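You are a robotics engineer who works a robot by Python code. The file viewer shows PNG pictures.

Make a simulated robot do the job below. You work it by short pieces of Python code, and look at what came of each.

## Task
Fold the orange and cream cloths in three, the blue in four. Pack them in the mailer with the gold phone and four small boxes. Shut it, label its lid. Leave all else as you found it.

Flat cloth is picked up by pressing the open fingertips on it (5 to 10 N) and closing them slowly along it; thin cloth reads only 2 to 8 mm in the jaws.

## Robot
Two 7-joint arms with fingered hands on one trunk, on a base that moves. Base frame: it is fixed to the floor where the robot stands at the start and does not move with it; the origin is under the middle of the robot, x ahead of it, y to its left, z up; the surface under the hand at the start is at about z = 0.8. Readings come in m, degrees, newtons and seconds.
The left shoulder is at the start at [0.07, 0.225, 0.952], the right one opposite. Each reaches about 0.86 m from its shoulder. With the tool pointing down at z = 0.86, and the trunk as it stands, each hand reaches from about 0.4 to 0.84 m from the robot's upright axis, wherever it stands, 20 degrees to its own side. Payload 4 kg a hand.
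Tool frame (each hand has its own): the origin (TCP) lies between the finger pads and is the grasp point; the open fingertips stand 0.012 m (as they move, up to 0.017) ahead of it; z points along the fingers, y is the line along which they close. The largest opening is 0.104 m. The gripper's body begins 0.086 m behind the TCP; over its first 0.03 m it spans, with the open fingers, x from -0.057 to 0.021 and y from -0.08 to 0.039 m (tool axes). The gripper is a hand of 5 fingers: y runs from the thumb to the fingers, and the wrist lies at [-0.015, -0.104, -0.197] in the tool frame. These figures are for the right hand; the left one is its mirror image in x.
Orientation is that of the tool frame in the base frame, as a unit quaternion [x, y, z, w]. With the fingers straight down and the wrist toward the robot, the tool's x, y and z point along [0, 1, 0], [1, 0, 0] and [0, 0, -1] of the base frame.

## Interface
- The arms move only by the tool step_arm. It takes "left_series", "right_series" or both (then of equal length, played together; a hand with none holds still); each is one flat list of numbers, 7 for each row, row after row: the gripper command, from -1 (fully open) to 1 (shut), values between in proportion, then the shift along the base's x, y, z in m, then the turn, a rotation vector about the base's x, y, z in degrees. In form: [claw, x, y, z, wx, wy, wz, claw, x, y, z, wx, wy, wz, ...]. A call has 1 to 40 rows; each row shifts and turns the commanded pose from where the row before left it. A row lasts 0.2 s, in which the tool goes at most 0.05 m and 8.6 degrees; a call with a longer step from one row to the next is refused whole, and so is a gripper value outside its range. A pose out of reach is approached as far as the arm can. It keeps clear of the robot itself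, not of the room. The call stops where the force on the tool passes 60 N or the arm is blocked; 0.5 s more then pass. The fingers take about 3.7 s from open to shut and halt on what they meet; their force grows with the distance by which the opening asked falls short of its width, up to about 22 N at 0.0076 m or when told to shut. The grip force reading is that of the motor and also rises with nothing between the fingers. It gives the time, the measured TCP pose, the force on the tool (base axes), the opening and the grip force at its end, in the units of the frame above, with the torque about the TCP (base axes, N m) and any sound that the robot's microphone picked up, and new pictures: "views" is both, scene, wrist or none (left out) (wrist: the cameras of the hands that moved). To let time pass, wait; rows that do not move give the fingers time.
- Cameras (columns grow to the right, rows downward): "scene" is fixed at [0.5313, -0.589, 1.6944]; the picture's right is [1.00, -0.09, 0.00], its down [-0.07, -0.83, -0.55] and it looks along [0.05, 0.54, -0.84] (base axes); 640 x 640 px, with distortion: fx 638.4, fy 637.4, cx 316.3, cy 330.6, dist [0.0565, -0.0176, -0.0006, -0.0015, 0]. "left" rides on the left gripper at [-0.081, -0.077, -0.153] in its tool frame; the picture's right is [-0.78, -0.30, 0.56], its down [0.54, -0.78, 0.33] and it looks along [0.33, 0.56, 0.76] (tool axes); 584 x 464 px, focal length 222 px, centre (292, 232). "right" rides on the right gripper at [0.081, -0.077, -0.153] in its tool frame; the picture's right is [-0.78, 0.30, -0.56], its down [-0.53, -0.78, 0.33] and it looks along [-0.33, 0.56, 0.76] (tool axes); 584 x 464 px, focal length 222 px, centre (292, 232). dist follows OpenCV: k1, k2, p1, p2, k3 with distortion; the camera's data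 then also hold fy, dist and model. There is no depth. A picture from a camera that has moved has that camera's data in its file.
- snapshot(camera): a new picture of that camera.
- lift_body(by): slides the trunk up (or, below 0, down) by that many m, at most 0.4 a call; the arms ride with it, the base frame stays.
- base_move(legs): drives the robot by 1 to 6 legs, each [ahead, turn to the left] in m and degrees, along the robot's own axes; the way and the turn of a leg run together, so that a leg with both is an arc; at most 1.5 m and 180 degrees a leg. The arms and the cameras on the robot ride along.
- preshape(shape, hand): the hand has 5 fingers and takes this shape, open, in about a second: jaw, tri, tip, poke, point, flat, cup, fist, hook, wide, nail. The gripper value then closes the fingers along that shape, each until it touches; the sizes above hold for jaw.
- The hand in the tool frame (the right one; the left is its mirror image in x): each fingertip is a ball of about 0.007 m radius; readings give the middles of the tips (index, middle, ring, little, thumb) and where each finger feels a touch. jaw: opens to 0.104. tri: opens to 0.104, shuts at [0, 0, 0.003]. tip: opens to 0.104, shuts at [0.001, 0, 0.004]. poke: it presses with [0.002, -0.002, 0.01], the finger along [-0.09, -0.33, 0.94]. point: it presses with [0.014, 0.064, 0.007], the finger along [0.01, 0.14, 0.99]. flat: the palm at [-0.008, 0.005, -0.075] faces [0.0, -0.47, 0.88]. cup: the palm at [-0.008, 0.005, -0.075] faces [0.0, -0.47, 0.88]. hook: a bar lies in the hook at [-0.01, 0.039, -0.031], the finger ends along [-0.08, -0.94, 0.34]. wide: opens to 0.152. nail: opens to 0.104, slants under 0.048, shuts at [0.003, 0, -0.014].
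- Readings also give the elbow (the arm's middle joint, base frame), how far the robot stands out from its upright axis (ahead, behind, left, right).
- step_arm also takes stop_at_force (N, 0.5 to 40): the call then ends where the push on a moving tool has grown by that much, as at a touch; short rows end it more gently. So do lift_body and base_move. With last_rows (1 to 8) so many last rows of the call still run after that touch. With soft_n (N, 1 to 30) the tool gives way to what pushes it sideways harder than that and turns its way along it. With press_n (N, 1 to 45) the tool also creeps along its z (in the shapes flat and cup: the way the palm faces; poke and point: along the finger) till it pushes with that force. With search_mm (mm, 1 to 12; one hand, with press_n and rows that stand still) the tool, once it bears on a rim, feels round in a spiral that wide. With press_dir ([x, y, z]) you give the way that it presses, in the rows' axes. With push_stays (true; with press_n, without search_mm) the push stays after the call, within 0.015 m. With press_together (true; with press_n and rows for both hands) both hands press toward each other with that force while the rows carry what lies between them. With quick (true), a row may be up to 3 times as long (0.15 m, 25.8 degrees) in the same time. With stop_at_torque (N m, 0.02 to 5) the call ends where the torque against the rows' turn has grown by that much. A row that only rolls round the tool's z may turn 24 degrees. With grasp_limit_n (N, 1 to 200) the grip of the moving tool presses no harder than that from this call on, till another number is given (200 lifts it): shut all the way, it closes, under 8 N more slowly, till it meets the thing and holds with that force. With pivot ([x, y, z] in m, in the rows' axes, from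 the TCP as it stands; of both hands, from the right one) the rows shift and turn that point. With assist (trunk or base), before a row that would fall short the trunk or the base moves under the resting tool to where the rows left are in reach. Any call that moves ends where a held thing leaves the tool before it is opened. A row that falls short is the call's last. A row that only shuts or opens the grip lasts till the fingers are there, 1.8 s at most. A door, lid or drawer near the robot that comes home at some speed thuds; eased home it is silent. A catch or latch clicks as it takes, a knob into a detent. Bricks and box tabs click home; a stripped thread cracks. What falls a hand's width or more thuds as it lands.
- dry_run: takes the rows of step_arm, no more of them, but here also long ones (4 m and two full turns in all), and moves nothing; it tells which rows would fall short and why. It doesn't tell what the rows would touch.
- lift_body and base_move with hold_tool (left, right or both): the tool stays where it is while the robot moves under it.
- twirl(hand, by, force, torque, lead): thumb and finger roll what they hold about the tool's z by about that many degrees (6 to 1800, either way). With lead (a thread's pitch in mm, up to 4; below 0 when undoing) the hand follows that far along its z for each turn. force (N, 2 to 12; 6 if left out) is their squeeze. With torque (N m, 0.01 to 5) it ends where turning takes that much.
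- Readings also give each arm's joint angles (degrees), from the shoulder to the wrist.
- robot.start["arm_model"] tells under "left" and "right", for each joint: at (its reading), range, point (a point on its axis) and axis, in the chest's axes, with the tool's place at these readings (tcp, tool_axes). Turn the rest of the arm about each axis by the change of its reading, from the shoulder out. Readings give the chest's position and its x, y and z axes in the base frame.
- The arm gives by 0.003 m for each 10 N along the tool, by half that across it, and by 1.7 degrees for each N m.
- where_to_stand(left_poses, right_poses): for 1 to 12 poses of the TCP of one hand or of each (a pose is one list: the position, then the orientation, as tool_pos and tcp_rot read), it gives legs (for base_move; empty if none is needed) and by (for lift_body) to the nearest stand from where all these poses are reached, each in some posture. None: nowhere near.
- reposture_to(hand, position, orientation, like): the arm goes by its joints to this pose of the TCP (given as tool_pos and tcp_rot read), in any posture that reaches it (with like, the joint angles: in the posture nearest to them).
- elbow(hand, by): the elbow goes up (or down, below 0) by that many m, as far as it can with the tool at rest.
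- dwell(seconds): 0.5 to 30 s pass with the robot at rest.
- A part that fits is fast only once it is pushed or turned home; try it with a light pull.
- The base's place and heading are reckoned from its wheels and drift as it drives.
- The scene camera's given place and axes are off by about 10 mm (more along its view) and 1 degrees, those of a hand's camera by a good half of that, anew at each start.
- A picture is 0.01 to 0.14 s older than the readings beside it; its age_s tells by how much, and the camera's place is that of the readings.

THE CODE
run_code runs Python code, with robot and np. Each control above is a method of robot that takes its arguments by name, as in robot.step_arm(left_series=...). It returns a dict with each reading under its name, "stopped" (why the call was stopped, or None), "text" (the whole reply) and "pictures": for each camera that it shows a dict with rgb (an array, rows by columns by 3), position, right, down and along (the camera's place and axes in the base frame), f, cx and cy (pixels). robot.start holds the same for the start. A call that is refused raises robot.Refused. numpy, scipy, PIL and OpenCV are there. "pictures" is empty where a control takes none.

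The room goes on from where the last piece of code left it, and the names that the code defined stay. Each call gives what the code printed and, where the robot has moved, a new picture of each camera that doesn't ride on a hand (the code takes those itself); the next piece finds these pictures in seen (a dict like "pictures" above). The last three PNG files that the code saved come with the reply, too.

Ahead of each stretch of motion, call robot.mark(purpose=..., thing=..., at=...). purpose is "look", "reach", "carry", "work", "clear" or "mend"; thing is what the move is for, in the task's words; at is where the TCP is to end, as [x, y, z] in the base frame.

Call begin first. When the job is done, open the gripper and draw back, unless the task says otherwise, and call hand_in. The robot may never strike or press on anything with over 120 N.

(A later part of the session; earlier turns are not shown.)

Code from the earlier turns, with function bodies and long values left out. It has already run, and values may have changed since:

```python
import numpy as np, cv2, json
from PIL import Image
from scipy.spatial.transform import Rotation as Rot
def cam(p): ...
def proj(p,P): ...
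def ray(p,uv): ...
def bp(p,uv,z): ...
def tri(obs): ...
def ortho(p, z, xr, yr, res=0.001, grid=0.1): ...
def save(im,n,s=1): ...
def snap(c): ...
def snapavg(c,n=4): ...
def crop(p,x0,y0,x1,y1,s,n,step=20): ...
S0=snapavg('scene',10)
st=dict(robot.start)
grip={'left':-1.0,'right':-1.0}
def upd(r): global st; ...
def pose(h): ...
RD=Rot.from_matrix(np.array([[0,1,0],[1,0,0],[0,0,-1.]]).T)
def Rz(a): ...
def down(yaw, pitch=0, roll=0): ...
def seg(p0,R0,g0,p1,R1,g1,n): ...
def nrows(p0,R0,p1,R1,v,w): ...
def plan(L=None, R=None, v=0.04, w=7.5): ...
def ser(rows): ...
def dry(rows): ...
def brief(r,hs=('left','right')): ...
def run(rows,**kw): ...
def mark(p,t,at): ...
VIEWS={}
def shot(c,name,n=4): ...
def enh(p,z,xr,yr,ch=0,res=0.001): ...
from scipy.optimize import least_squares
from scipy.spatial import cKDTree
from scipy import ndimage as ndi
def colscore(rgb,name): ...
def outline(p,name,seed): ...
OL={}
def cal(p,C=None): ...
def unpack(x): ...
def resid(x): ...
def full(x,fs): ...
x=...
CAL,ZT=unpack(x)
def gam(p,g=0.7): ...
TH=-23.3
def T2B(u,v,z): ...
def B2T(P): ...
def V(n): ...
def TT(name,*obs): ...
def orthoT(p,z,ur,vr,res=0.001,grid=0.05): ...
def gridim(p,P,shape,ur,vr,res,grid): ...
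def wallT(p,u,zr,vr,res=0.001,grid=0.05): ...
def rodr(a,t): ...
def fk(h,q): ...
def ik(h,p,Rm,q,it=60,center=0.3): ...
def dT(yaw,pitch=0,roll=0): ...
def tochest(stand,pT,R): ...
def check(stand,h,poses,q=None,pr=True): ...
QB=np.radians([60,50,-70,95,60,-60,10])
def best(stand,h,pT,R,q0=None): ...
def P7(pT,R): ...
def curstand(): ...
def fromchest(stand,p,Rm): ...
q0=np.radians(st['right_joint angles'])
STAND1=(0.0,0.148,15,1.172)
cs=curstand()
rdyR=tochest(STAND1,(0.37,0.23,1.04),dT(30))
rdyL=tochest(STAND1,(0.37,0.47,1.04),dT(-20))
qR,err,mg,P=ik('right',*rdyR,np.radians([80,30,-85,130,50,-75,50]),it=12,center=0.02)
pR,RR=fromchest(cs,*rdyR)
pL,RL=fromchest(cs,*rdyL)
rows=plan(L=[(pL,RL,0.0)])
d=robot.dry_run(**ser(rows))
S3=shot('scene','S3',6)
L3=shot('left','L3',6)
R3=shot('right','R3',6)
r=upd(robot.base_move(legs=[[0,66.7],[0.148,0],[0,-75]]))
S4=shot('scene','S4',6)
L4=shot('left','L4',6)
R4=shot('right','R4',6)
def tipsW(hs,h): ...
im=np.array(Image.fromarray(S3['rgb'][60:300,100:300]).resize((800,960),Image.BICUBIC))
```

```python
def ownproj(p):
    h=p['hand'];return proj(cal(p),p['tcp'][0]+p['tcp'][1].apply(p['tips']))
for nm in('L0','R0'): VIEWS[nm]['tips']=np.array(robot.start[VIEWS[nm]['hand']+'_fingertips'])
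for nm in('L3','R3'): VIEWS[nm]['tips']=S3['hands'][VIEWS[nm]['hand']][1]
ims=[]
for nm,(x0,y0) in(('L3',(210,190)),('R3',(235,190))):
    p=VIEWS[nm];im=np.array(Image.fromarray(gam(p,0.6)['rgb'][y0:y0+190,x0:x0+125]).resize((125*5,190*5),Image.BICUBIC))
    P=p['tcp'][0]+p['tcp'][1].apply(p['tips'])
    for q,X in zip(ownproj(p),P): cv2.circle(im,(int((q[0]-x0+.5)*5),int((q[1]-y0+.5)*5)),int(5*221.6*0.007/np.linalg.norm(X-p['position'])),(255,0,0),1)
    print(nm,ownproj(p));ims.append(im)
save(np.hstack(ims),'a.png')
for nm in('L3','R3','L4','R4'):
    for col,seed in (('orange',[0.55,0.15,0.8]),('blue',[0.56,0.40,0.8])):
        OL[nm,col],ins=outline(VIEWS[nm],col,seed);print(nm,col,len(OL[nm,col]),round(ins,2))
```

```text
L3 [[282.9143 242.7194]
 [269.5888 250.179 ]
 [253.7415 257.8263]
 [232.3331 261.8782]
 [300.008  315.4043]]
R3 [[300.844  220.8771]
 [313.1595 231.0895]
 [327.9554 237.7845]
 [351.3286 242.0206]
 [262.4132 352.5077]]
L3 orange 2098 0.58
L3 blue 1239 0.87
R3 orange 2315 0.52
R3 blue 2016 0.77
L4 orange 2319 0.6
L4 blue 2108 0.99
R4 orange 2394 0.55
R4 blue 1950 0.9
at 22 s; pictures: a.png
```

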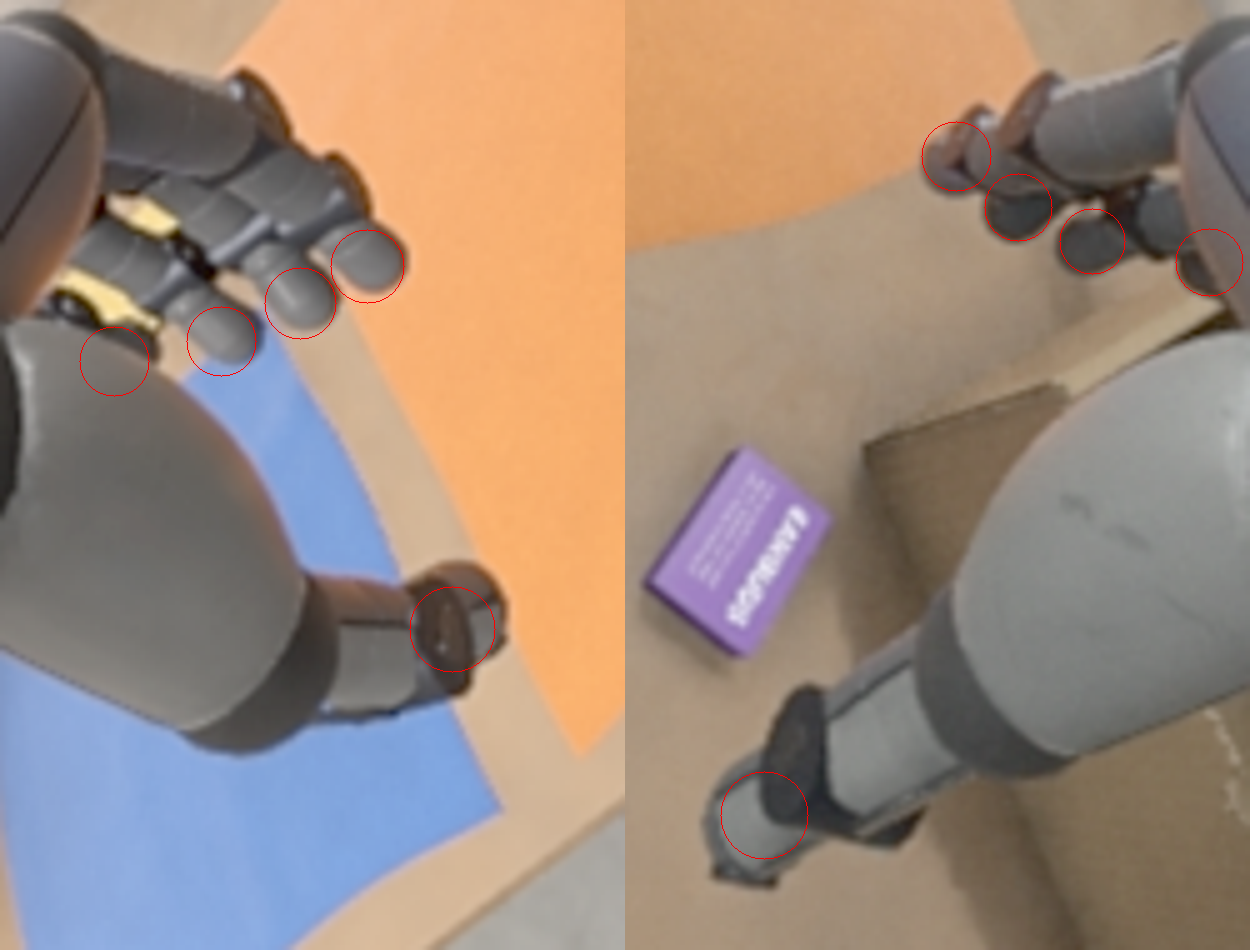

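```python
ODO={0:np.zeros(3),1:np.zeros(3)};EP=1   # world = Rz(dth)*odo + (dx,dy)
for nm,p in VIEWS.items(): p['ep']=1 if nm in('L4','R4','S4') else 0
def o2w(P,o): return Rot.from_euler('z',o[2]).apply(P)+[o[0],o[1],0]
def cal(p,C=None,O=None):
    C=C or CAL; O=O or ODO; h=p.get('hand','scene'); d=C[h]
    R,t,K,_=cam(p); q=dict(p)
    R2=Rot.from_rotvec(d[:3]).as_matrix()@R; t2=t+R.T@d[3:]
    if h!='scene':
        o=O[p['ep']];R2=Rot.from_euler('z',o[2]).apply(R2);t2=o2w(t2,o)
    q['right'],q['down'],q['along']=R2; q['position']=t2
    return q
FO=[('L3','left',0,(283.1,240.9),.5),('L3','left',1,(270.1,248.5),.5),('L3','left',2,(255.1,256.1),.5),('R3','right',0,(300.1,221.3),.6),('R3','right',1,(312.7,231.3),.5),('R3','right',2,(327.5,238.1),.5),
    ('S3','left',4,(204.0,120.8),1.5),('S3','right',4,(133.3,259.5),1.5),('S3','left',0,(239.5,137.5),1.5),('S3','right',2,(225.2,248.8),1.5)]
def resid(x):
    C,z=unpack(x);O={0:np.zeros(3),1:x[19:22]};res=[]
    for col in ('orange','blue'):
        ref=bp(cal(VIEWS['S2'],C,O),OL['S2',col],z)[:,:2]
        refs=ndi.uniform_filter1d(ref,9,axis=0,mode='wrap'); T=cKDTree(refs)
        tg=np.roll(refs,-8,0)-np.roll(refs,8,0);tg/=np.linalg.norm(tg,axis=1,keepdims=True)+1e-9;nr=np.c_[-tg[:,1],tg[:,0]]
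        for (nm,c),uv in OL.items():
            if c!=col or nm=='S2': continue
            P=bp(cal(VIEWS[nm],C,O),uv[::16],z)[:,:2]; d,i=T.query(P)
            res.append(((P-refs[i])*nr[i]).sum(1)/0.001*0.4)
    return np.concatenate(res)
def fres(x):
    C,z=unpack(x);O={0:np.zeros(3),1:x[19:22]}
    return np.concatenate([(proj(cal(VIEWS[n],C,O),tipsW(S3['hands'],h)[i])[0]-uv)/s for n,h,i,uv,s in FO])
def full(x,fs):
    r=resid(x); r=np.sign(r)*np.sqrt(fs*fs*np.log1p((r/fs)**2))
    pr=np.r_[x[:3]/0.012,x[3:6]/0.009,x[6:9]/0.007,x[9:12]/0.004,x[12:15]/0.007,x[15:18]/0.004,(x[18]-0.8)/0.02,x[19:22]/0.02]
    return np.r_[r,pr,fres(x)]
x=np.r_[x[:19],0,0,0]
for fs in (3,1,0.5):
    x=least_squares(full,x,args=(fs,),x_scale=0.01).x
    print(fs,np.median(abs(resid(x)))/0.4,x.round(4))
print(fres(x).round(1))
CAL,ZT=unpack(x);ODO[1]=x[19:22].copy()
save(orthoT(V('S2'),ZT,(0.28,0.92),(-0.28,0.92),0.0008),'a.png')
```

```text
3 0.634460240007267 [ 0.0023  0.0138 -0.013  -0.0071  0.0003  0.011   0.0024  0.0011  0.0008  0.0054 -0.0016 -0.0055 -0.0106 -0.0107  0.0047  0.0001 -0.0006 -0.003   0.7997
 -0.0034  0.0023 -0.0105]
1 0.5700220793744634 [ 0.0024  0.0138 -0.0127 -0.0068  0.0005  0.0105  0.002   0.0006  0.0008  0.0053 -0.0015 -0.0053 -0.0094 -0.0104  0.0042  0.0003 -0.0008 -0.0028  0.7993
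 -0.0031  0.0016 -0.009 ]
0.5 0.5204522564975123 [ 0.0025  0.0132 -0.0123 -0.0075  0.0004  0.0106  0.0019  0.0005  0.0008  0.0053 -0.0014 -0.0052 -0.0088 -0.0098  0.004   0.0005 -0.001  -0.0028  0.7993
 -0.0031  0.0015 -0.0087]
[ 0.9  0.4  0.4  0.2 -1.1  0.3  0.8 -0.2  0.1 -0.1 -0.3 -0.4 -0.8 -0.  -1.   0.4 -1.5  0.1  0.3  0.4]
at 22 s; pictures: a.png
```

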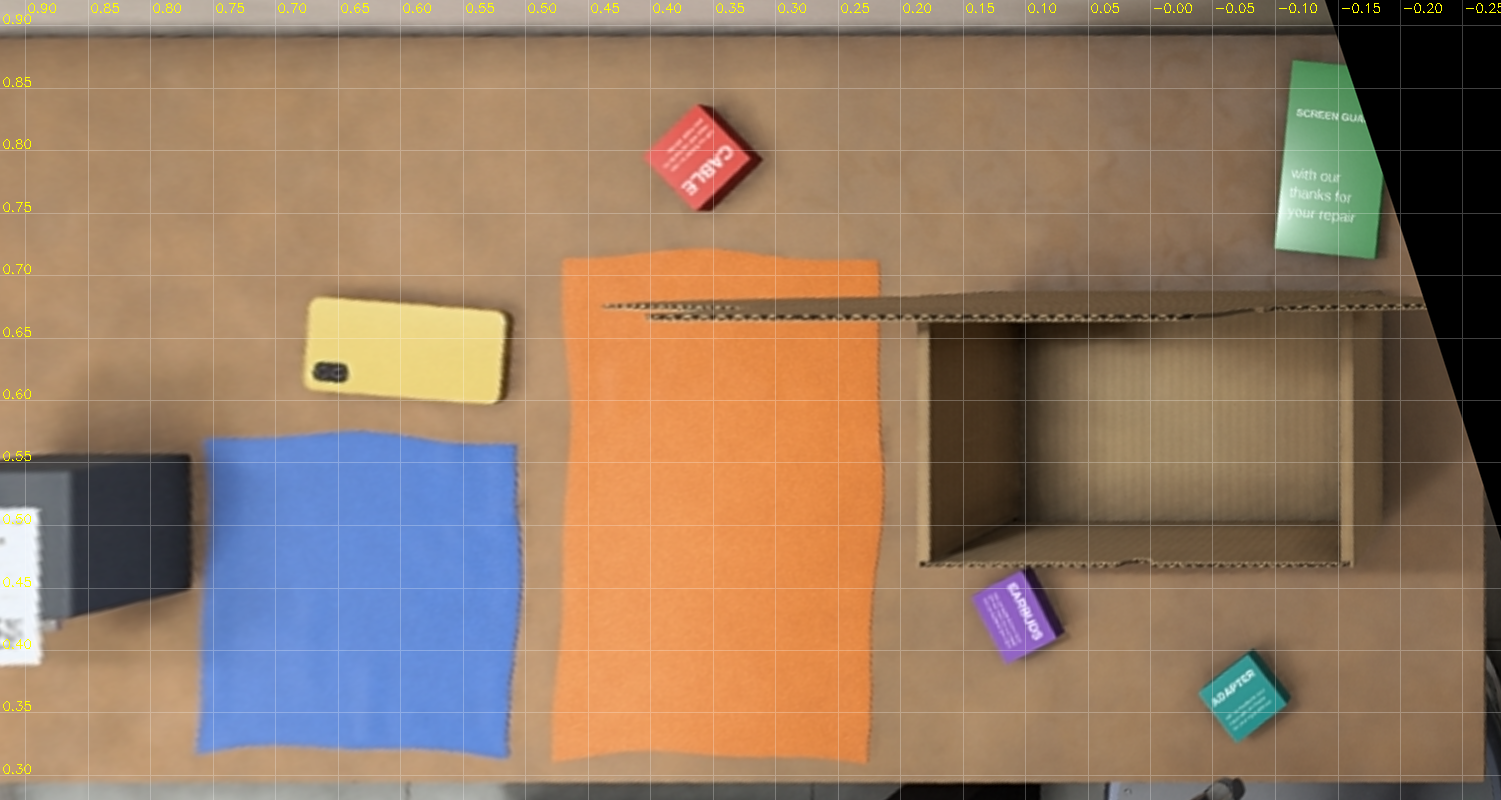

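```python
def pose(h):
    o=ODO[EP];return o2w(np.array(st[h+'_tool_pos'],float),o),Rot.from_euler('z',o[2])*Rot.from_quat(st[h+'_tcp_rot'])
def w2o(P): o=ODO[EP];return Rot.from_euler('z',-o[2]).apply(np.array(P,float)-[o[0],o[1],0])
def ser(rows):
    Q=Rot.from_euler('z',-ODO[EP][2])
    return {h+'_series':[float(x) for r in rows[h] for x in (np.clip(r[0],-1,1),*Q.apply(np.array(r[1:4],float)),*Q.apply(np.array(r[4:7],float)))] for h in rows}
def curstand():
    x,y,hd=st['robot x, y, heading'];c=B2T(o2w(np.array(st['chest position']),ODO[EP]));return (c[0],c[1],hd-TH+np.degrees(ODO[EP][2]),c[2])
def mark(p,t,at): robot.mark(purpose=p,thing=t,at=[float(x) for x in w2o(at)])
def shot(c,name,n=4):
    p=snapavg(c,n);p['ep']=EP
    if c!='scene': p['tcp']=pose(c); p['hand']=c; p['tips']=np.array(st[c+'_fingertips'])
    p['hands']={h:(pose(h),np.array(st[h+'_fingertips'])) for h in('left','right')}
    VIEWS[name]=p;return cal(p)
def ypr(R):
    a=(Rz(-TH)*R*RD.inv()).as_euler('ZXY',degrees=True);return np.array([a[0],-a[2],a[1]])
def brief(r,hs=('left','right')):
    print('t',r.get('clock'),'stopped:',r.get('stopped'))
    for h in hs:
        p,R=pose(h)
        print(' ',h,'uvz',B2T(p),'ypr',ypr(R).round(1),'F',B2T(np.array(r[h+'_ft_force'])).round(1),'w',r[h+'_gripper_width'],'gf',r[h+'_grip_force'],'J',np.round(r[h+'_joint angles']).astype(int),'elb',B2T(o2w(np.array(r[h+'_elbow']),ODO[EP])).round(2))
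    known=('clock','left_tool_pos','left_tcp','left_ft_force:','left_torque','left_grip','left_shape','left_fingertips','left_joint','left_elbow','right_tool_pos','right_tcp','right_ft_force:','right_torque','right_grip','right_shape','right_fingertips','right_joint','right_elbow','trunk travel','stands out','chest','robot x','left joints allow','right joints allow')
    for l in r['text'].split('\n'):
        if not l.startswith(known): print('  |',l)
def G(w): return 1-2*w/0.104
def ok(rows):
    n=len(next(iter(rows.values())))
    t=robot.dry_run(**ser({h:rows[h][:40] for h in rows}))['text'];good='every row is in reach' in t
    if not good: print(t)
    return good
def hold(hs,n,g=None): return {h:[[grip[h] if g is None else g,0,0,0,0,0,0] for i in range(n)] for h in hs}
def tipsT(h): p,R=pose(h);return B2T(p+R.apply(np.array(st[h+'_fingertips'])))
def handviews(names,fn='h.png',s=1.3): save(np.hstack([VIEWS[n]['rgb'] for n in names]),fn,s)
YR,YL=28,-24
def at_thumb(u,v,yaw,half): return np.array([u+half*np.cos(np.radians(yaw)),v+half*np.sin(np.radians(yaw))])
pr=at_thumb(0.320,0.240,YR,0.029);pl=at_thumb(0.321,0.465,YL,0.029);print(pr,pl,curstand())
rows=plan(L=[(T2B(*pl,0.86),dT(YL),G(0.042)),(T2B(*pl,0.817),None,None,0.022)],R=[(T2B(*pr,0.86),dT(YR),G(0.042)),(T2B(*pr,0.817),None,None,0.022)],v=0.025)
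if ok(rows):
    mark('reach','orange cloth',T2B(*pr,0.817));run(rows)
    print(tipsT('left'),tipsT('right'))
    shot('left','L5');shot('right','R5');handviews(['L5','R5'])
```

```text
[0.3456 0.2536] [0.3475 0.4532] (np.float64(0.005914559681388397), np.float64(0.1498609922168769), np.float64(12.801726976506398), np.float64(1.1718))
t 24.4 stopped: None
  left uvz [0.347  0.4529 0.8159] ypr [-24.    0.1  -0. ] F [ 1.1 -1.3  0.6] w 0.0413 gf 0.1 J [ 43  74 -73 130  44 -42  30] elb [0.03 0.71 1.1 ]
  right uvz [0.3455 0.2532 0.8168] ypr [28.  -0.1 -0.2] F [-0.2  1.4  2.2] w 0.0388 gf 0.0 J [  69   17 -106  127   24  -92  100] elb [ 0.43 -0.07  1.05]
[[0.37   0.4365 0.8117]
 [0.3769 0.4515 0.8114]
 [0.3837 0.4664 0.8159]
 [0.3928 0.4796 0.8279]
 [0.3201 0.4648 0.8124]] [[0.3654 0.2705 0.8124]
 [0.3747 0.2562 0.813 ]
 [0.3839 0.2424 0.8165]
 [0.3926 0.2305 0.829 ]
 [0.324  0.2416 0.8151]]
at 24 s; pictures: scene, h.png
```

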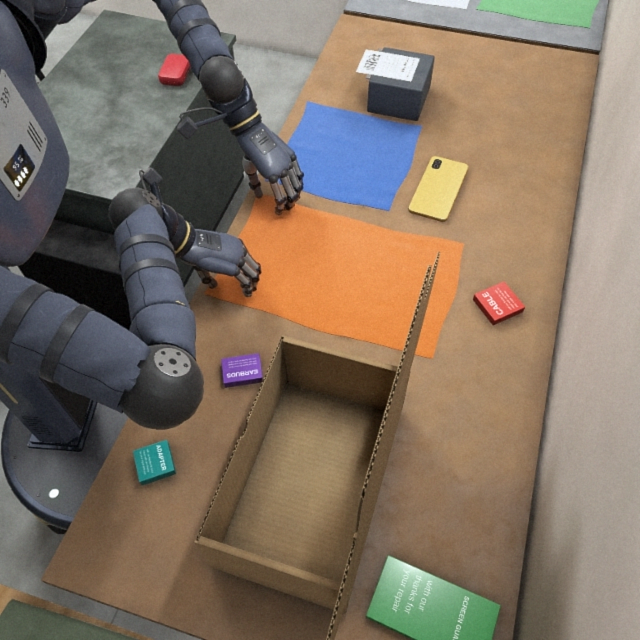

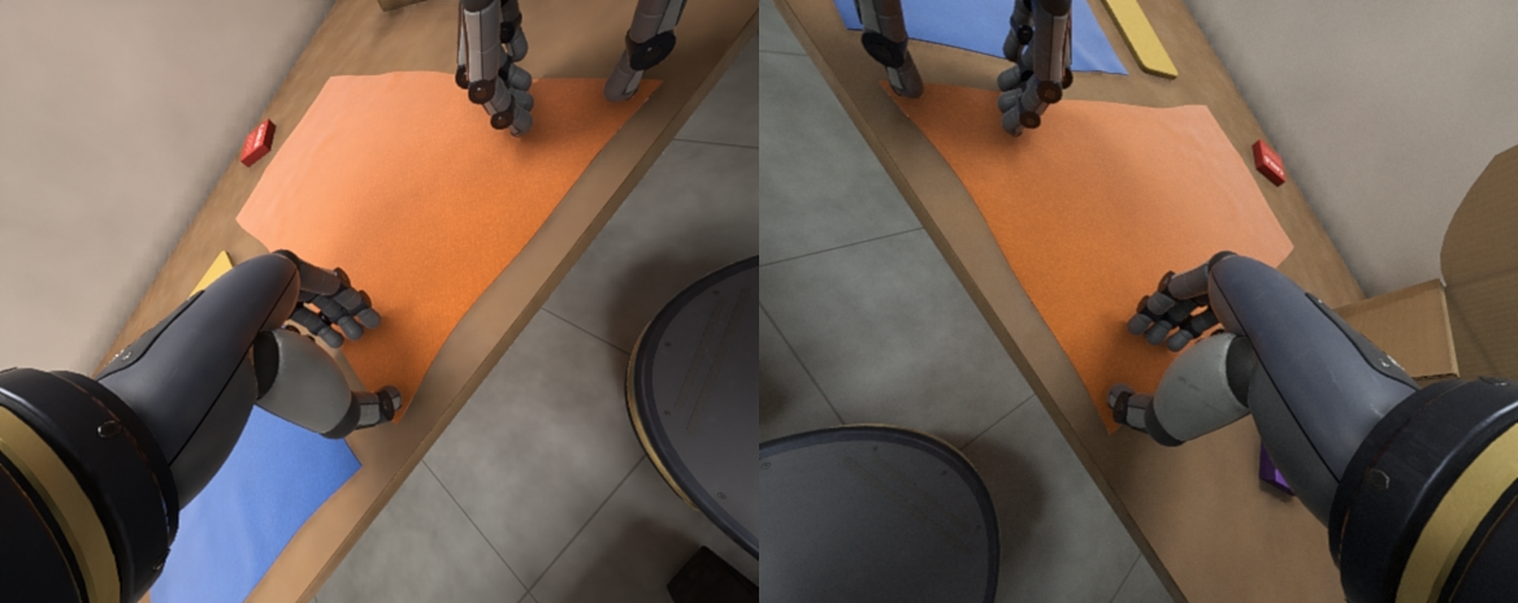

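```python
shot('left','L5',12);shot('right','R5',12)
crop(gam(VIEWS['L5']),360,30,540,200,6,'a.png')
crop(gam(VIEWS['R5']),70,30,300,350,4,'b.png')
crop(gam(VIEWS['L5']),240,160,440,350,5,'c.png')
```

```text
at 24 s; pictures: a.png, b.png, c.png
```

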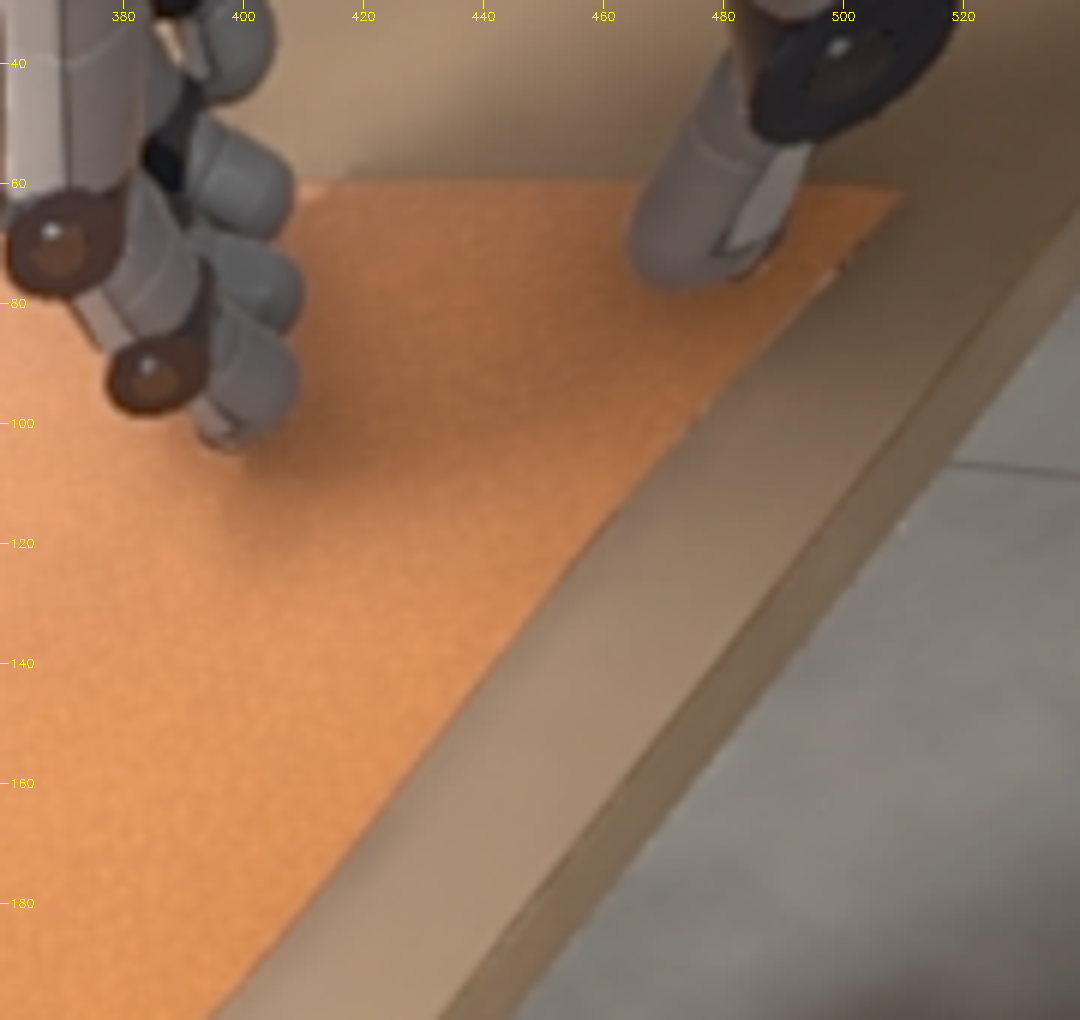

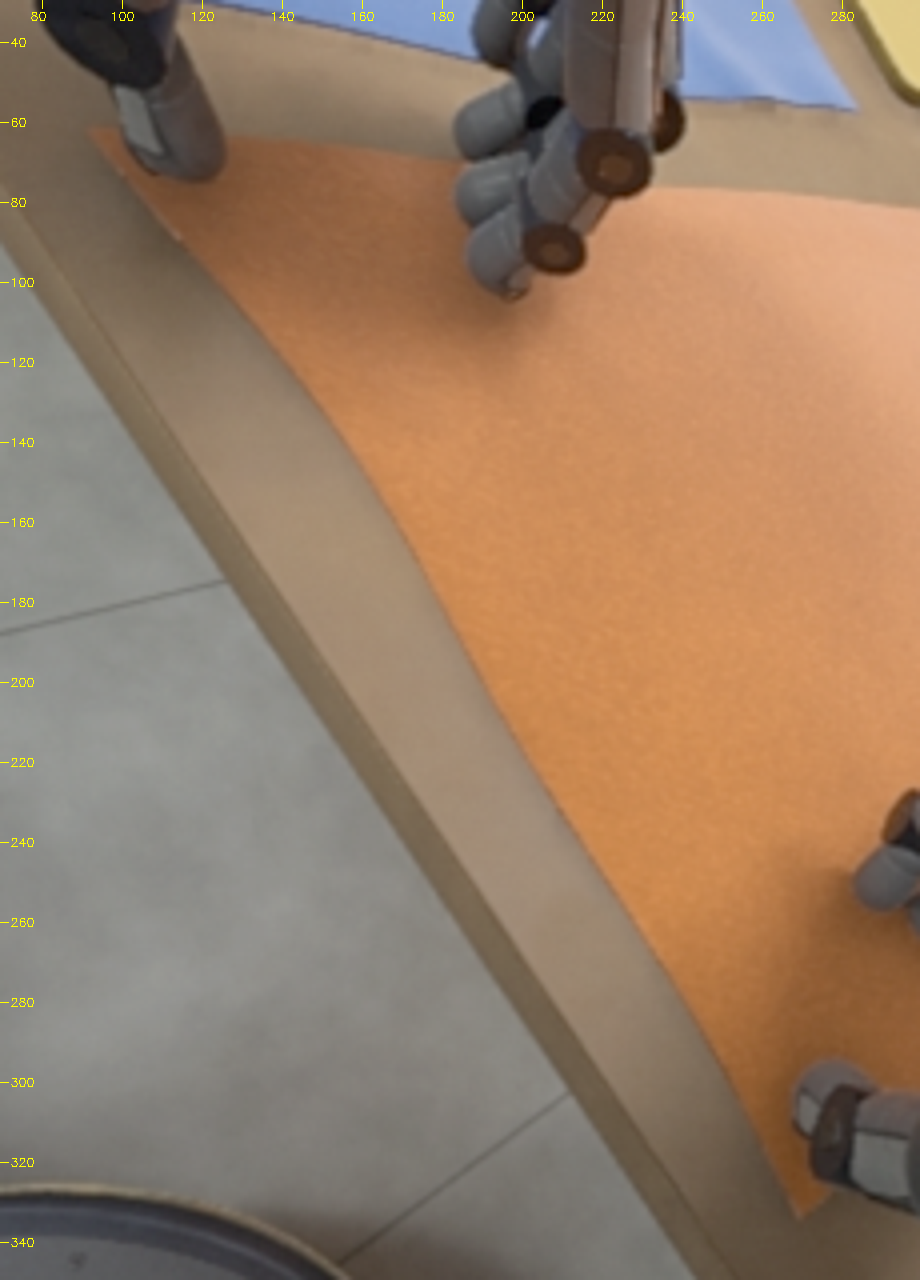

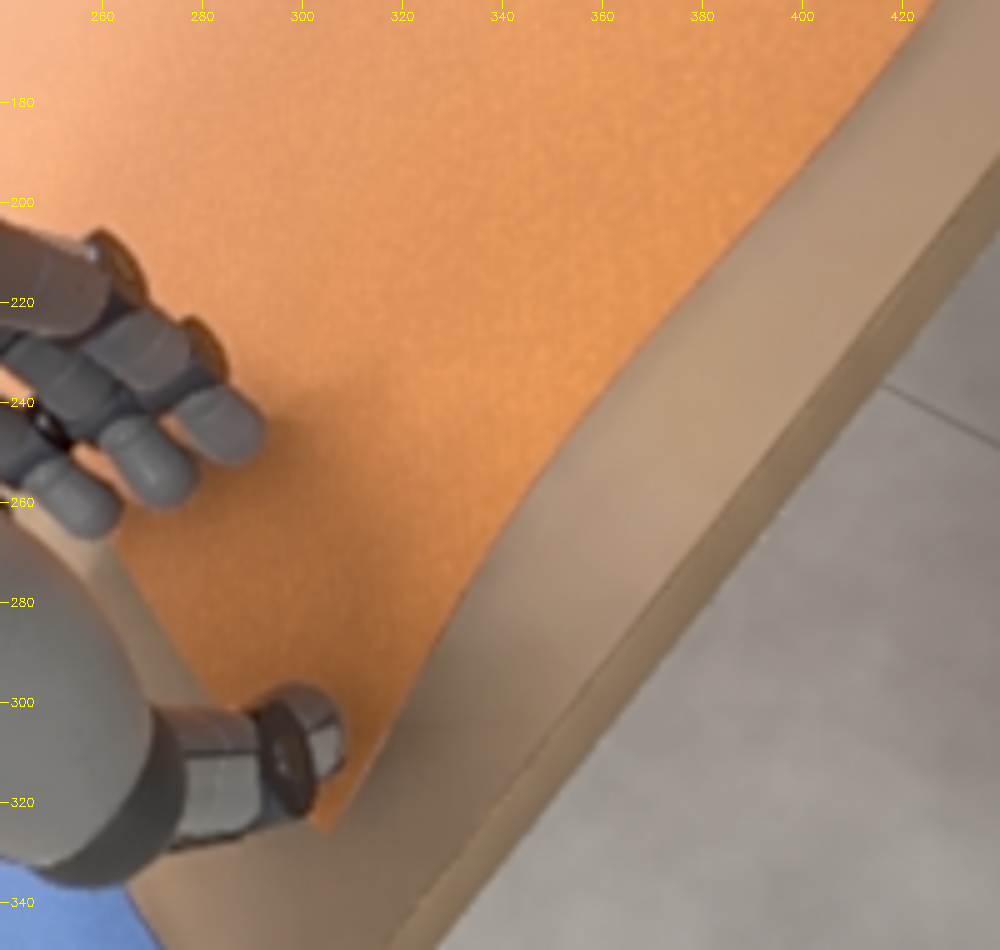

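```python
def pinch(hs,n_press=6,n_close=10,press=7,gend=1.0):
    r=run(hold(hs,n_press),press_n=press)
    z0={h:pose(h)[0][2] for h in hs}
    print('tips pressed',{h:tipsT(h)[:,2] for h in hs})
    rows={h:[[grip[h]+(gend-grip[h])*min(1,(i+1)/n_close),0,0,0,0,0,0] for i in range(n_close+2)] for h in hs}
    r=run(rows,press_n=press);return r
mark('work','orange cloth',T2B(*pr,0.809))
r=pinch(['left','right'])
print(tipsT('left'),tipsT('right'))
shot('left','L6');shot('right','R6');handviews(['L6','R6'])
```

```text
t 25.7 stopped: None
  left uvz [0.3472 0.4526 0.8129] ypr [-24.    0.1  -0. ] F [0.6 0.6 6.9] w 0.0419 gf 0.2 J [ 43  73 -73 129  43 -42  30] elb [0.03 0.71 1.09]
  right uvz [0.3453 0.2534 0.8125] ypr [28.  -0.  -0.2] F [0.5 0.1 5.7] w 0.0417 gf 0.0 J [  68   17 -107  126   23  -91  100] elb [ 0.43 -0.07  1.05]
  | left_mean force: [0.6, -0.36, 5.18]
  | right_mean force: [0.34, 0.6, 2.85]
tips pressed {'left': array([0.8087, 0.8084, 0.8129, 0.8249, 0.8094]), 'right': array([0.8088, 0.8085, 0.8122, 0.8247, 0.8089])}
t 27.0 stopped: stopped in row 2 (left hand): the held thing left the tool; the commanded pose is now the measured one
  left uvz [0.3471 0.4523 0.8126] ypr [-24.    0.3  -0.1] F [ 0.5 -0.1  5.2] w 0.033 gf 0.0 J [ 42  73 -73 129  43 -42  30] elb [0.03 0.71 1.09]
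  right uvz [0.3453 0.2537 0.8113] ypr [28.  -0.  -0.2] F [-0.1  0.5  3.6] w 0.0244 gf 6.1 J [  68   17 -107  126   23  -91  100] elb [ 0.43 -0.06  1.05]
  | left_mean force: [1.36, -1.07, 3.91]
  | right_mean force: [0.59, 0.99, 4.53]
  | stopped in row 2 (left hand): the held thing left the tool; the commanded pose is now the measured one
[[0.3662 0.4375 0.8084]
 [0.3727 0.4526 0.8084]
 [0.3803 0.4675 0.8127]
 [0.3882 0.48   0.825 ]
 [0.3264 0.4619 0.8112]] [[0.3558 0.2667 0.8087]
 [0.3668 0.2532 0.8076]
 [0.3708 0.2374 0.8113]
 [0.3804 0.2232 0.8235]
 [0.333  0.2485 0.8108]]
at 27 s; pictures: scene, h.png
```

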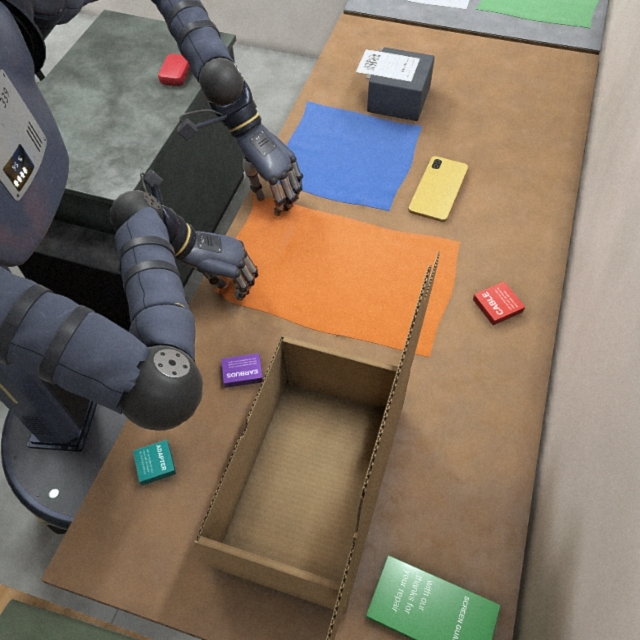

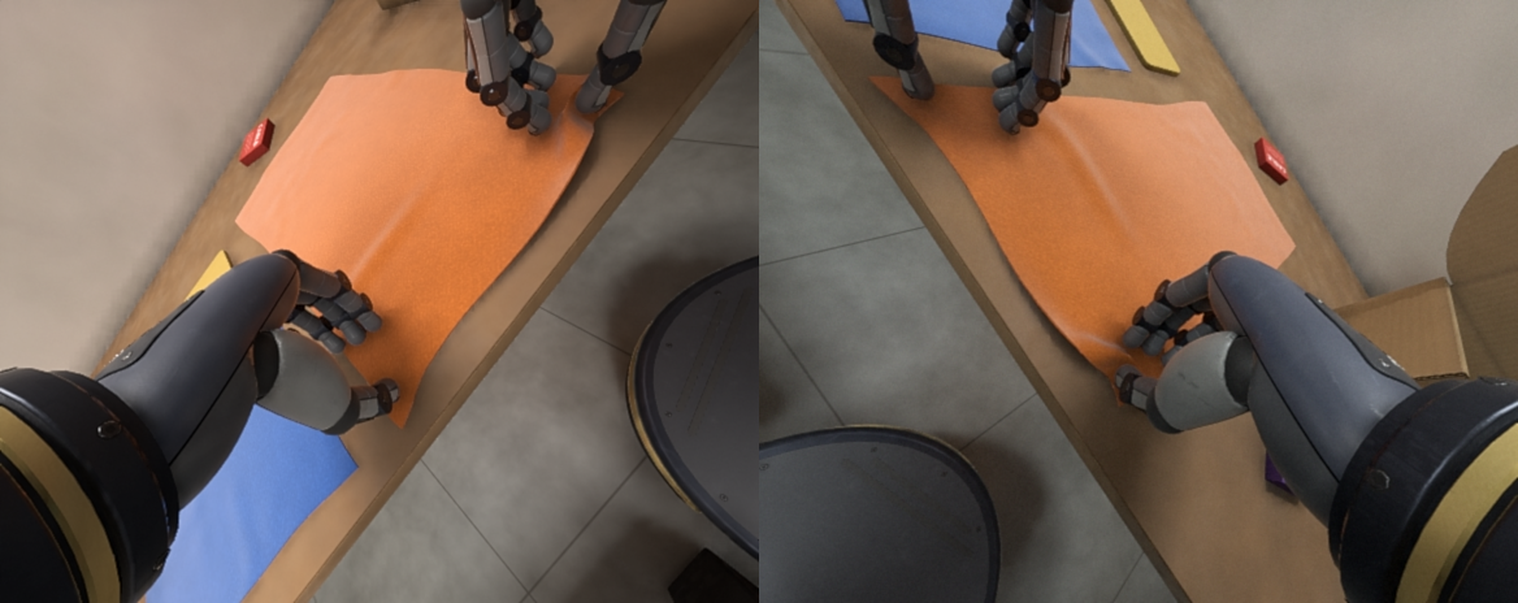

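```python
def run(rows,quiet=False,**kw):
    n=len(next(iter(rows.values())))
    for a in range(0,n,40):
        part={h:rows[h][a:a+40] for h in rows}
        r=upd(robot.step_arm(**ser(part),**kw))
        for h in part:
            g0=grip[h];grip[h]=part[h][-1][0]
            if r['stopped'] and not(g0==grip[h]): grip[h]=float(np.clip(G(r[h+'_gripper_width']),-1,1))
        if r['stopped']: break
    if not quiet or r['stopped']: brief(r,list(rows))
    return r
def turnrows(h,R1,n,g=None):
    p,R=pose(h);return seg(p,R,grip[h],p,R1,grip[h] if g is None else g,n)
grip['left']=G(0.033);grip['right']=G(0.0244)
rows={'left':turnrows('left',dT(YL,3.5),1)+hold(['left'],2)['left'],'right':turnrows('right',dT(YR,3),1)+hold(['right'],2)['right']}
run(rows,press_n=8);print(tipsT('left')[:,2],tipsT('right')[:,2])
rows={h:[[grip[h]+(1-grip[h])*min(1,(i+1)/5),0,0,0,0,0,0] for i in range(6)] for h in('left','right')}
r=run(rows,press_n=8)
print(tipsT('left'),tipsT('right'))
shot('left','L6');shot('right','R6');handviews(['L6','R6'])
```

```text
t 28.3 stopped: None
  left uvz [0.3469 0.4517 0.8144] ypr [-24.    3.2   0.2] F [ 1.3 -1.7 10.6] w 0.0325 gf 0.0 J [ 41  75 -73 130  39 -38  33] elb [0.02 0.71 1.1 ]
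  right uvz [0.3451 0.2537 0.8125] ypr [28.   2.8  0.1] F [1.1 2.  7.6] w 0.026 gf 0.0 J [  68   17 -108  127   19  -92  101] elb [ 0.43 -0.07  1.04]
  | left_mean force: [0.4, -2.1, 10.01]
  | right_mean force: [1.36, 0.98, 6.27]
[0.8119 0.8117 0.8158 0.8283 0.8099] [0.8096 0.8097 0.8137 0.8254 0.8089]
t 29.8 stopped: stopped in row 1 (left hand): the held thing left the tool; the commanded pose is now the measured one
  left uvz [0.3484 0.4522 0.8142] ypr [-24.    3.3   0.2] F [ 0.1 -0.3  4. ] w 0.0263 gf 0.0 J [ 41  75 -73 130  39 -38  33] elb [0.02 0.71 1.1 ]
  right uvz [0.3464 0.2546 0.8111] ypr [28.   3.2  0. ] F [-0.4  0.9  1.8] w 0.0155 gf 3.8 J [  67   17 -108  127   18  -92  101] elb [ 0.43 -0.07  1.04]
  | stopped in row 1 (left hand): the held thing left the tool; the commanded pose is now the measured one
[[0.3641 0.4383 0.8115]
 [0.3714 0.4545 0.811 ]
 [0.3782 0.4691 0.8148]
 [0.3864 0.4828 0.8273]
 [0.3287 0.4606 0.8097]] [[0.3538 0.2659 0.8089]
 [0.3634 0.2511 0.809 ]
 [0.3682 0.2357 0.8127]
 [0.3769 0.2216 0.8238]
 [0.3389 0.2521 0.81  ]]
at 30 s; pictures: scene, h.png
```

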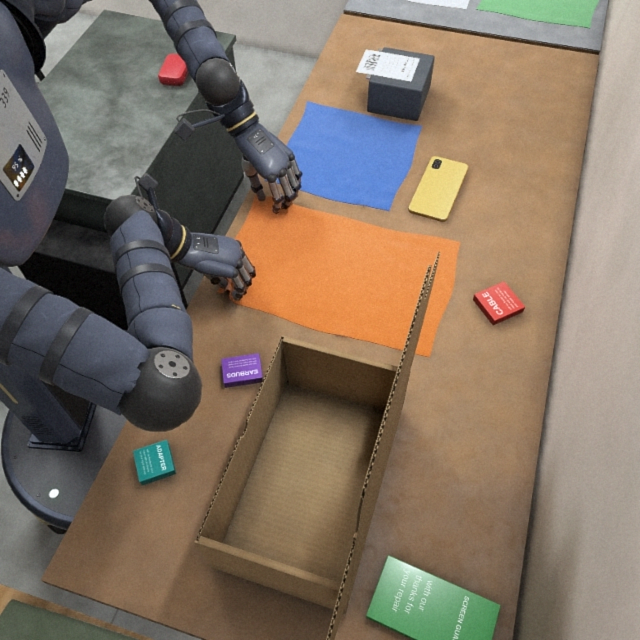

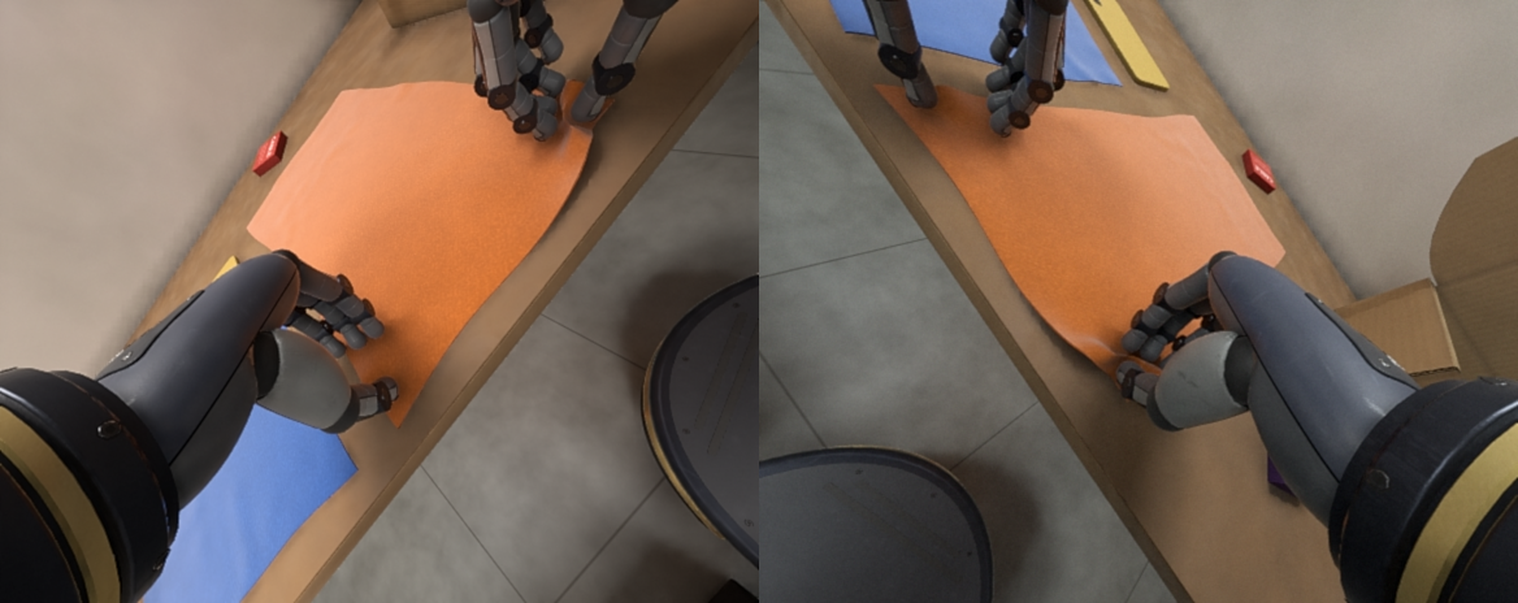

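```python
print(r['text'])
def panel(names,ur,vr,res=0.0005,z=0.801,fn='a.png',tips=True,grid=0.02):
    ims=[]
    for n in names:
        im=orthoT(gam(V(n),0.8),z,ur,vr,res,grid)
        if tips:
            for h in('left','right'):
                for t in tipsT(h)[[0,1,2,4]]: cv2.circle(im,(int((vr[1]-t[1])/res),int((ur[1]-t[0])/res)),int(0.007/res),(0,255,0),1)
        ims.append(im)
    save(np.vstack(ims) if (ur[1]-ur[0])<(vr[1]-vr[0]) else np.hstack(ims),fn)
panel(['L6','R6'],(0.28,0.44),(0.19,0.53),0.0003)
```

```text
clock: 29.8
left_tool_pos: [0.4995, 0.2804, 0.8142]
left_tcp_rot: [0.929, 0.368, 0.012, 0.026]
left_ft_force: [0.0, -0.3, 4.0]
left_torque: [-0.06, 0.04, 0.11]
left_gripper_width: 0.0263
left_grip_force: 0.0
left_shape: jaw
left_fingertips: [[-0.0064, 0.0198, 0.0038], [0.0114, 0.0199, 0.0044], [0.0275, 0.0204, 0.0007], [0.0434, 0.023, -0.0117], [-0.0004, -0.0216, 0.0033]]
left_joint angles: [40.6, 74.8, -72.8, 129.8, 39.1, -38.3, 32.6]
left_elbow: [0.299, 0.641, 1.096]
right_tool_pos: [0.4211, 0.099, 0.8111]
right_tcp_rot: [0.674, 0.738, 0.021, 0.019]
right_ft_force: [0.0, 1.0, 1.8]
right_torque: [-0.1, -0.22, -0.06]
right_gripper_width: 0.0155
right_grip_force: 3.8
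right_shape: jaw
right_fingertips: [[0.0065, 0.0116, 0.0029], [-0.0111, 0.0132, 0.0028], [-0.0269, 0.0104, -0.001], [-0.0434, 0.0121, -0.012], [0.0013, -0.0079, 0.0007]]
right_joint angles: [67.4, 17.2, -108.4, 127.2, 18.1, -92.2, 101.4]
right_elbow: [0.373, -0.228, 1.043]
left joints allow a turn about the tool's z of: [220.0, -120.0]
right joints allow a turn about the tool's z of: [70.0, -90.0]
trunk travel left (down, up): [-0.667, 0.273]
robot x, y, heading: [0.067, 0.1363, -10.0]
stands out: [0.47, 0.27, 0.61, 0.38]
chest position: [0.0661, 0.1345, 1.1718]
chest axes: [[0.9852, -0.1713, 0.0002], [0.1713, 0.9852, 0.0001], [-0.0003, -0.0001, 1.0]]
stopped in row 1 (left hand): the held thing left the tool; the commanded pose is now the measured one
at 30 s; pictures: a.png
```

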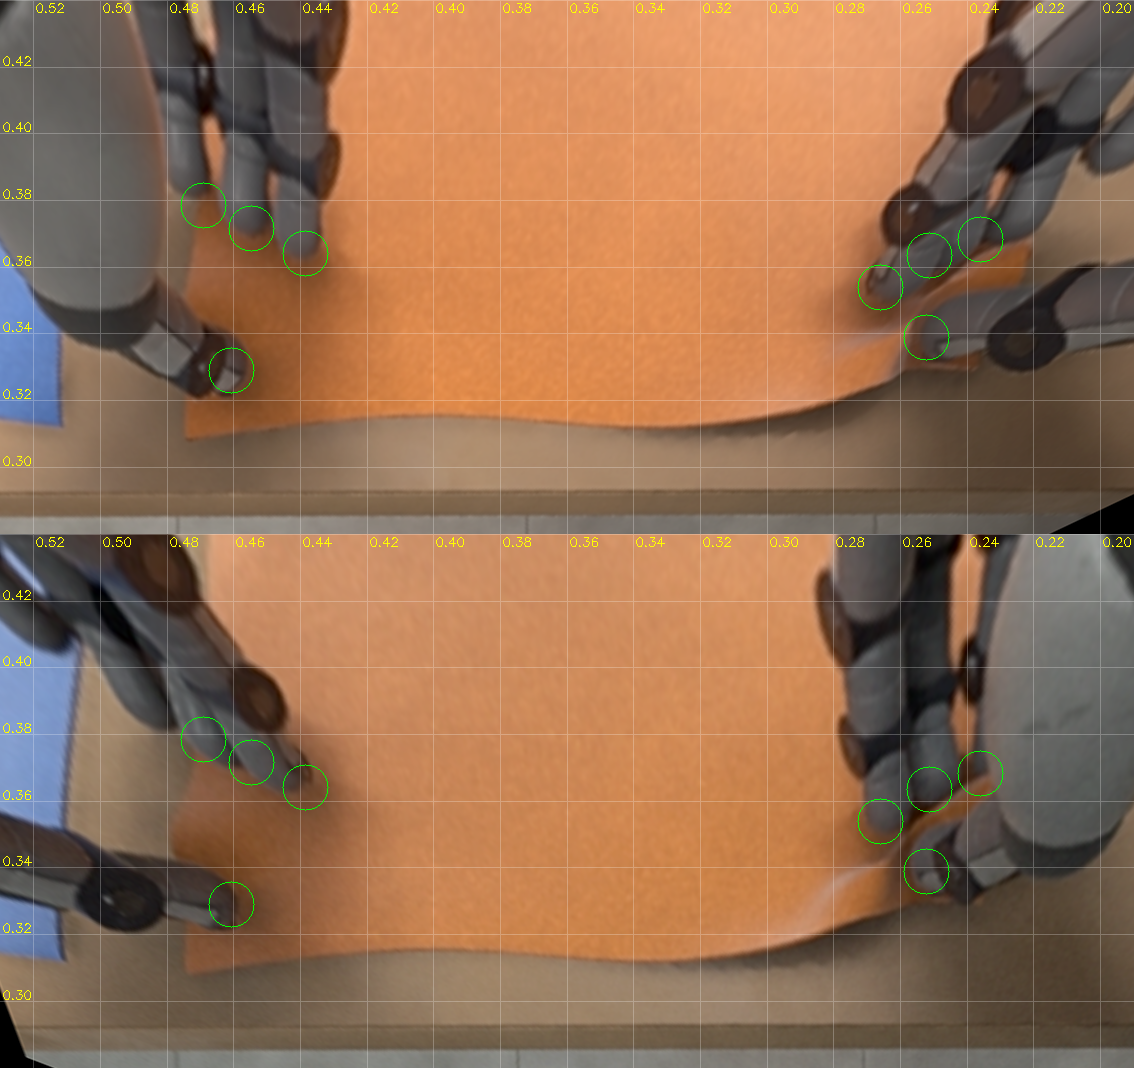

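```python
mark('work','orange cloth',T2B(*pr,0.811))
run(hold(['right'],2,1.0),press_n=4)
pl=at_thumb(0.318,0.462,YL,0.029)
mark('mend','orange cloth',T2B(*pl,0.812))
p,R=pose('left')
rows=plan(L=[(p+[0,0,0.005],None,None),(T2B(*pl,0.818),dT(YL,1.0),G(0.042),0.002),(T2B(*pl,0.8135),None,None,0.003)])
run(rows)
run(hold(['left'],4),press_n=10);print(tipsT('left')[:,2])
r=run(hold(['left'],2,1.0),press_n=10)
print(tipsT('left'),tipsT('right'))
shot('left','L6');shot('right','R6');handviews(['L6','R6'])
```

```text
t 31.4 stopped: None
  right uvz [0.3461 0.2548 0.8107] ypr [28.   3.4  0.2] F [-0.8  0.2  6.2] w 0.0069 gf 22.3 J [  67   17 -108  127   18  -92  101] elb [ 0.43 -0.06  1.04]
  | left_mean force: [-0.01, -0.04, 4.74]
  | right_mean force: [-0.63, 0.3, 5.58]
t 32.8 stopped: None
  left uvz [0.3438 0.4507 0.8133] ypr [-23.9   1.    0.1] F [1.5 0.1 5.6] w 0.0399 gf 0.1 J [ 41  74 -73 130  41 -42  32] elb [0.03 0.71 1.09]
  | right_touch: [[0.0074, 0.0109, 0.0121], -, -, -, -]
t 33.9 stopped: None
  left uvz [0.344  0.4507 0.8126] ypr [-24.    0.8   0.1] F [0.1 0.1 8.3] w 0.0428 gf 0.1 J [ 42  74 -73 130  41 -42  31] elb [0.03 0.71 1.09]
  | left_mean force: [0.3, -0.2, 8.91]
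  | right_mean force: [-0.17, 1.72, 5.78]
  | right_touch: [[0.0084, 0.01, 0.0122], -, -, -, -]
[0.8089 0.8091 0.813  0.8243 0.809 ]
t 36.7 stopped: None
  left uvz [0.3442 0.4498 0.8132] ypr [-24.    1.1   0. ] F [-1.3 -1.3  8.1] w 0.0 gf 22.6 J [ 41  74 -73 130  41 -41  32] elb [0.03 0.71 1.09]
  | left_mean force: [-1.9, -0.3, 7.98]
  | right_mean force: [-0.03, 1.7, 5.42]
  | right_touch: [[0.0082, 0.0096, 0.0112], -, -, -, -]
[[0.343  0.442  0.8087]
 [0.3482 0.4597 0.8085]
 [0.3555 0.4754 0.8132]
 [0.3635 0.4876 0.8245]
 [0.3365 0.4536 0.8102]] [[0.3522 0.2633 0.8074]
 [0.3579 0.2499 0.8086]
 [0.362  0.2337 0.8112]
 [0.3698 0.2202 0.823 ]
 [0.3411 0.2535 0.8107]]
at 37 s; pictures: scene, h.png
```

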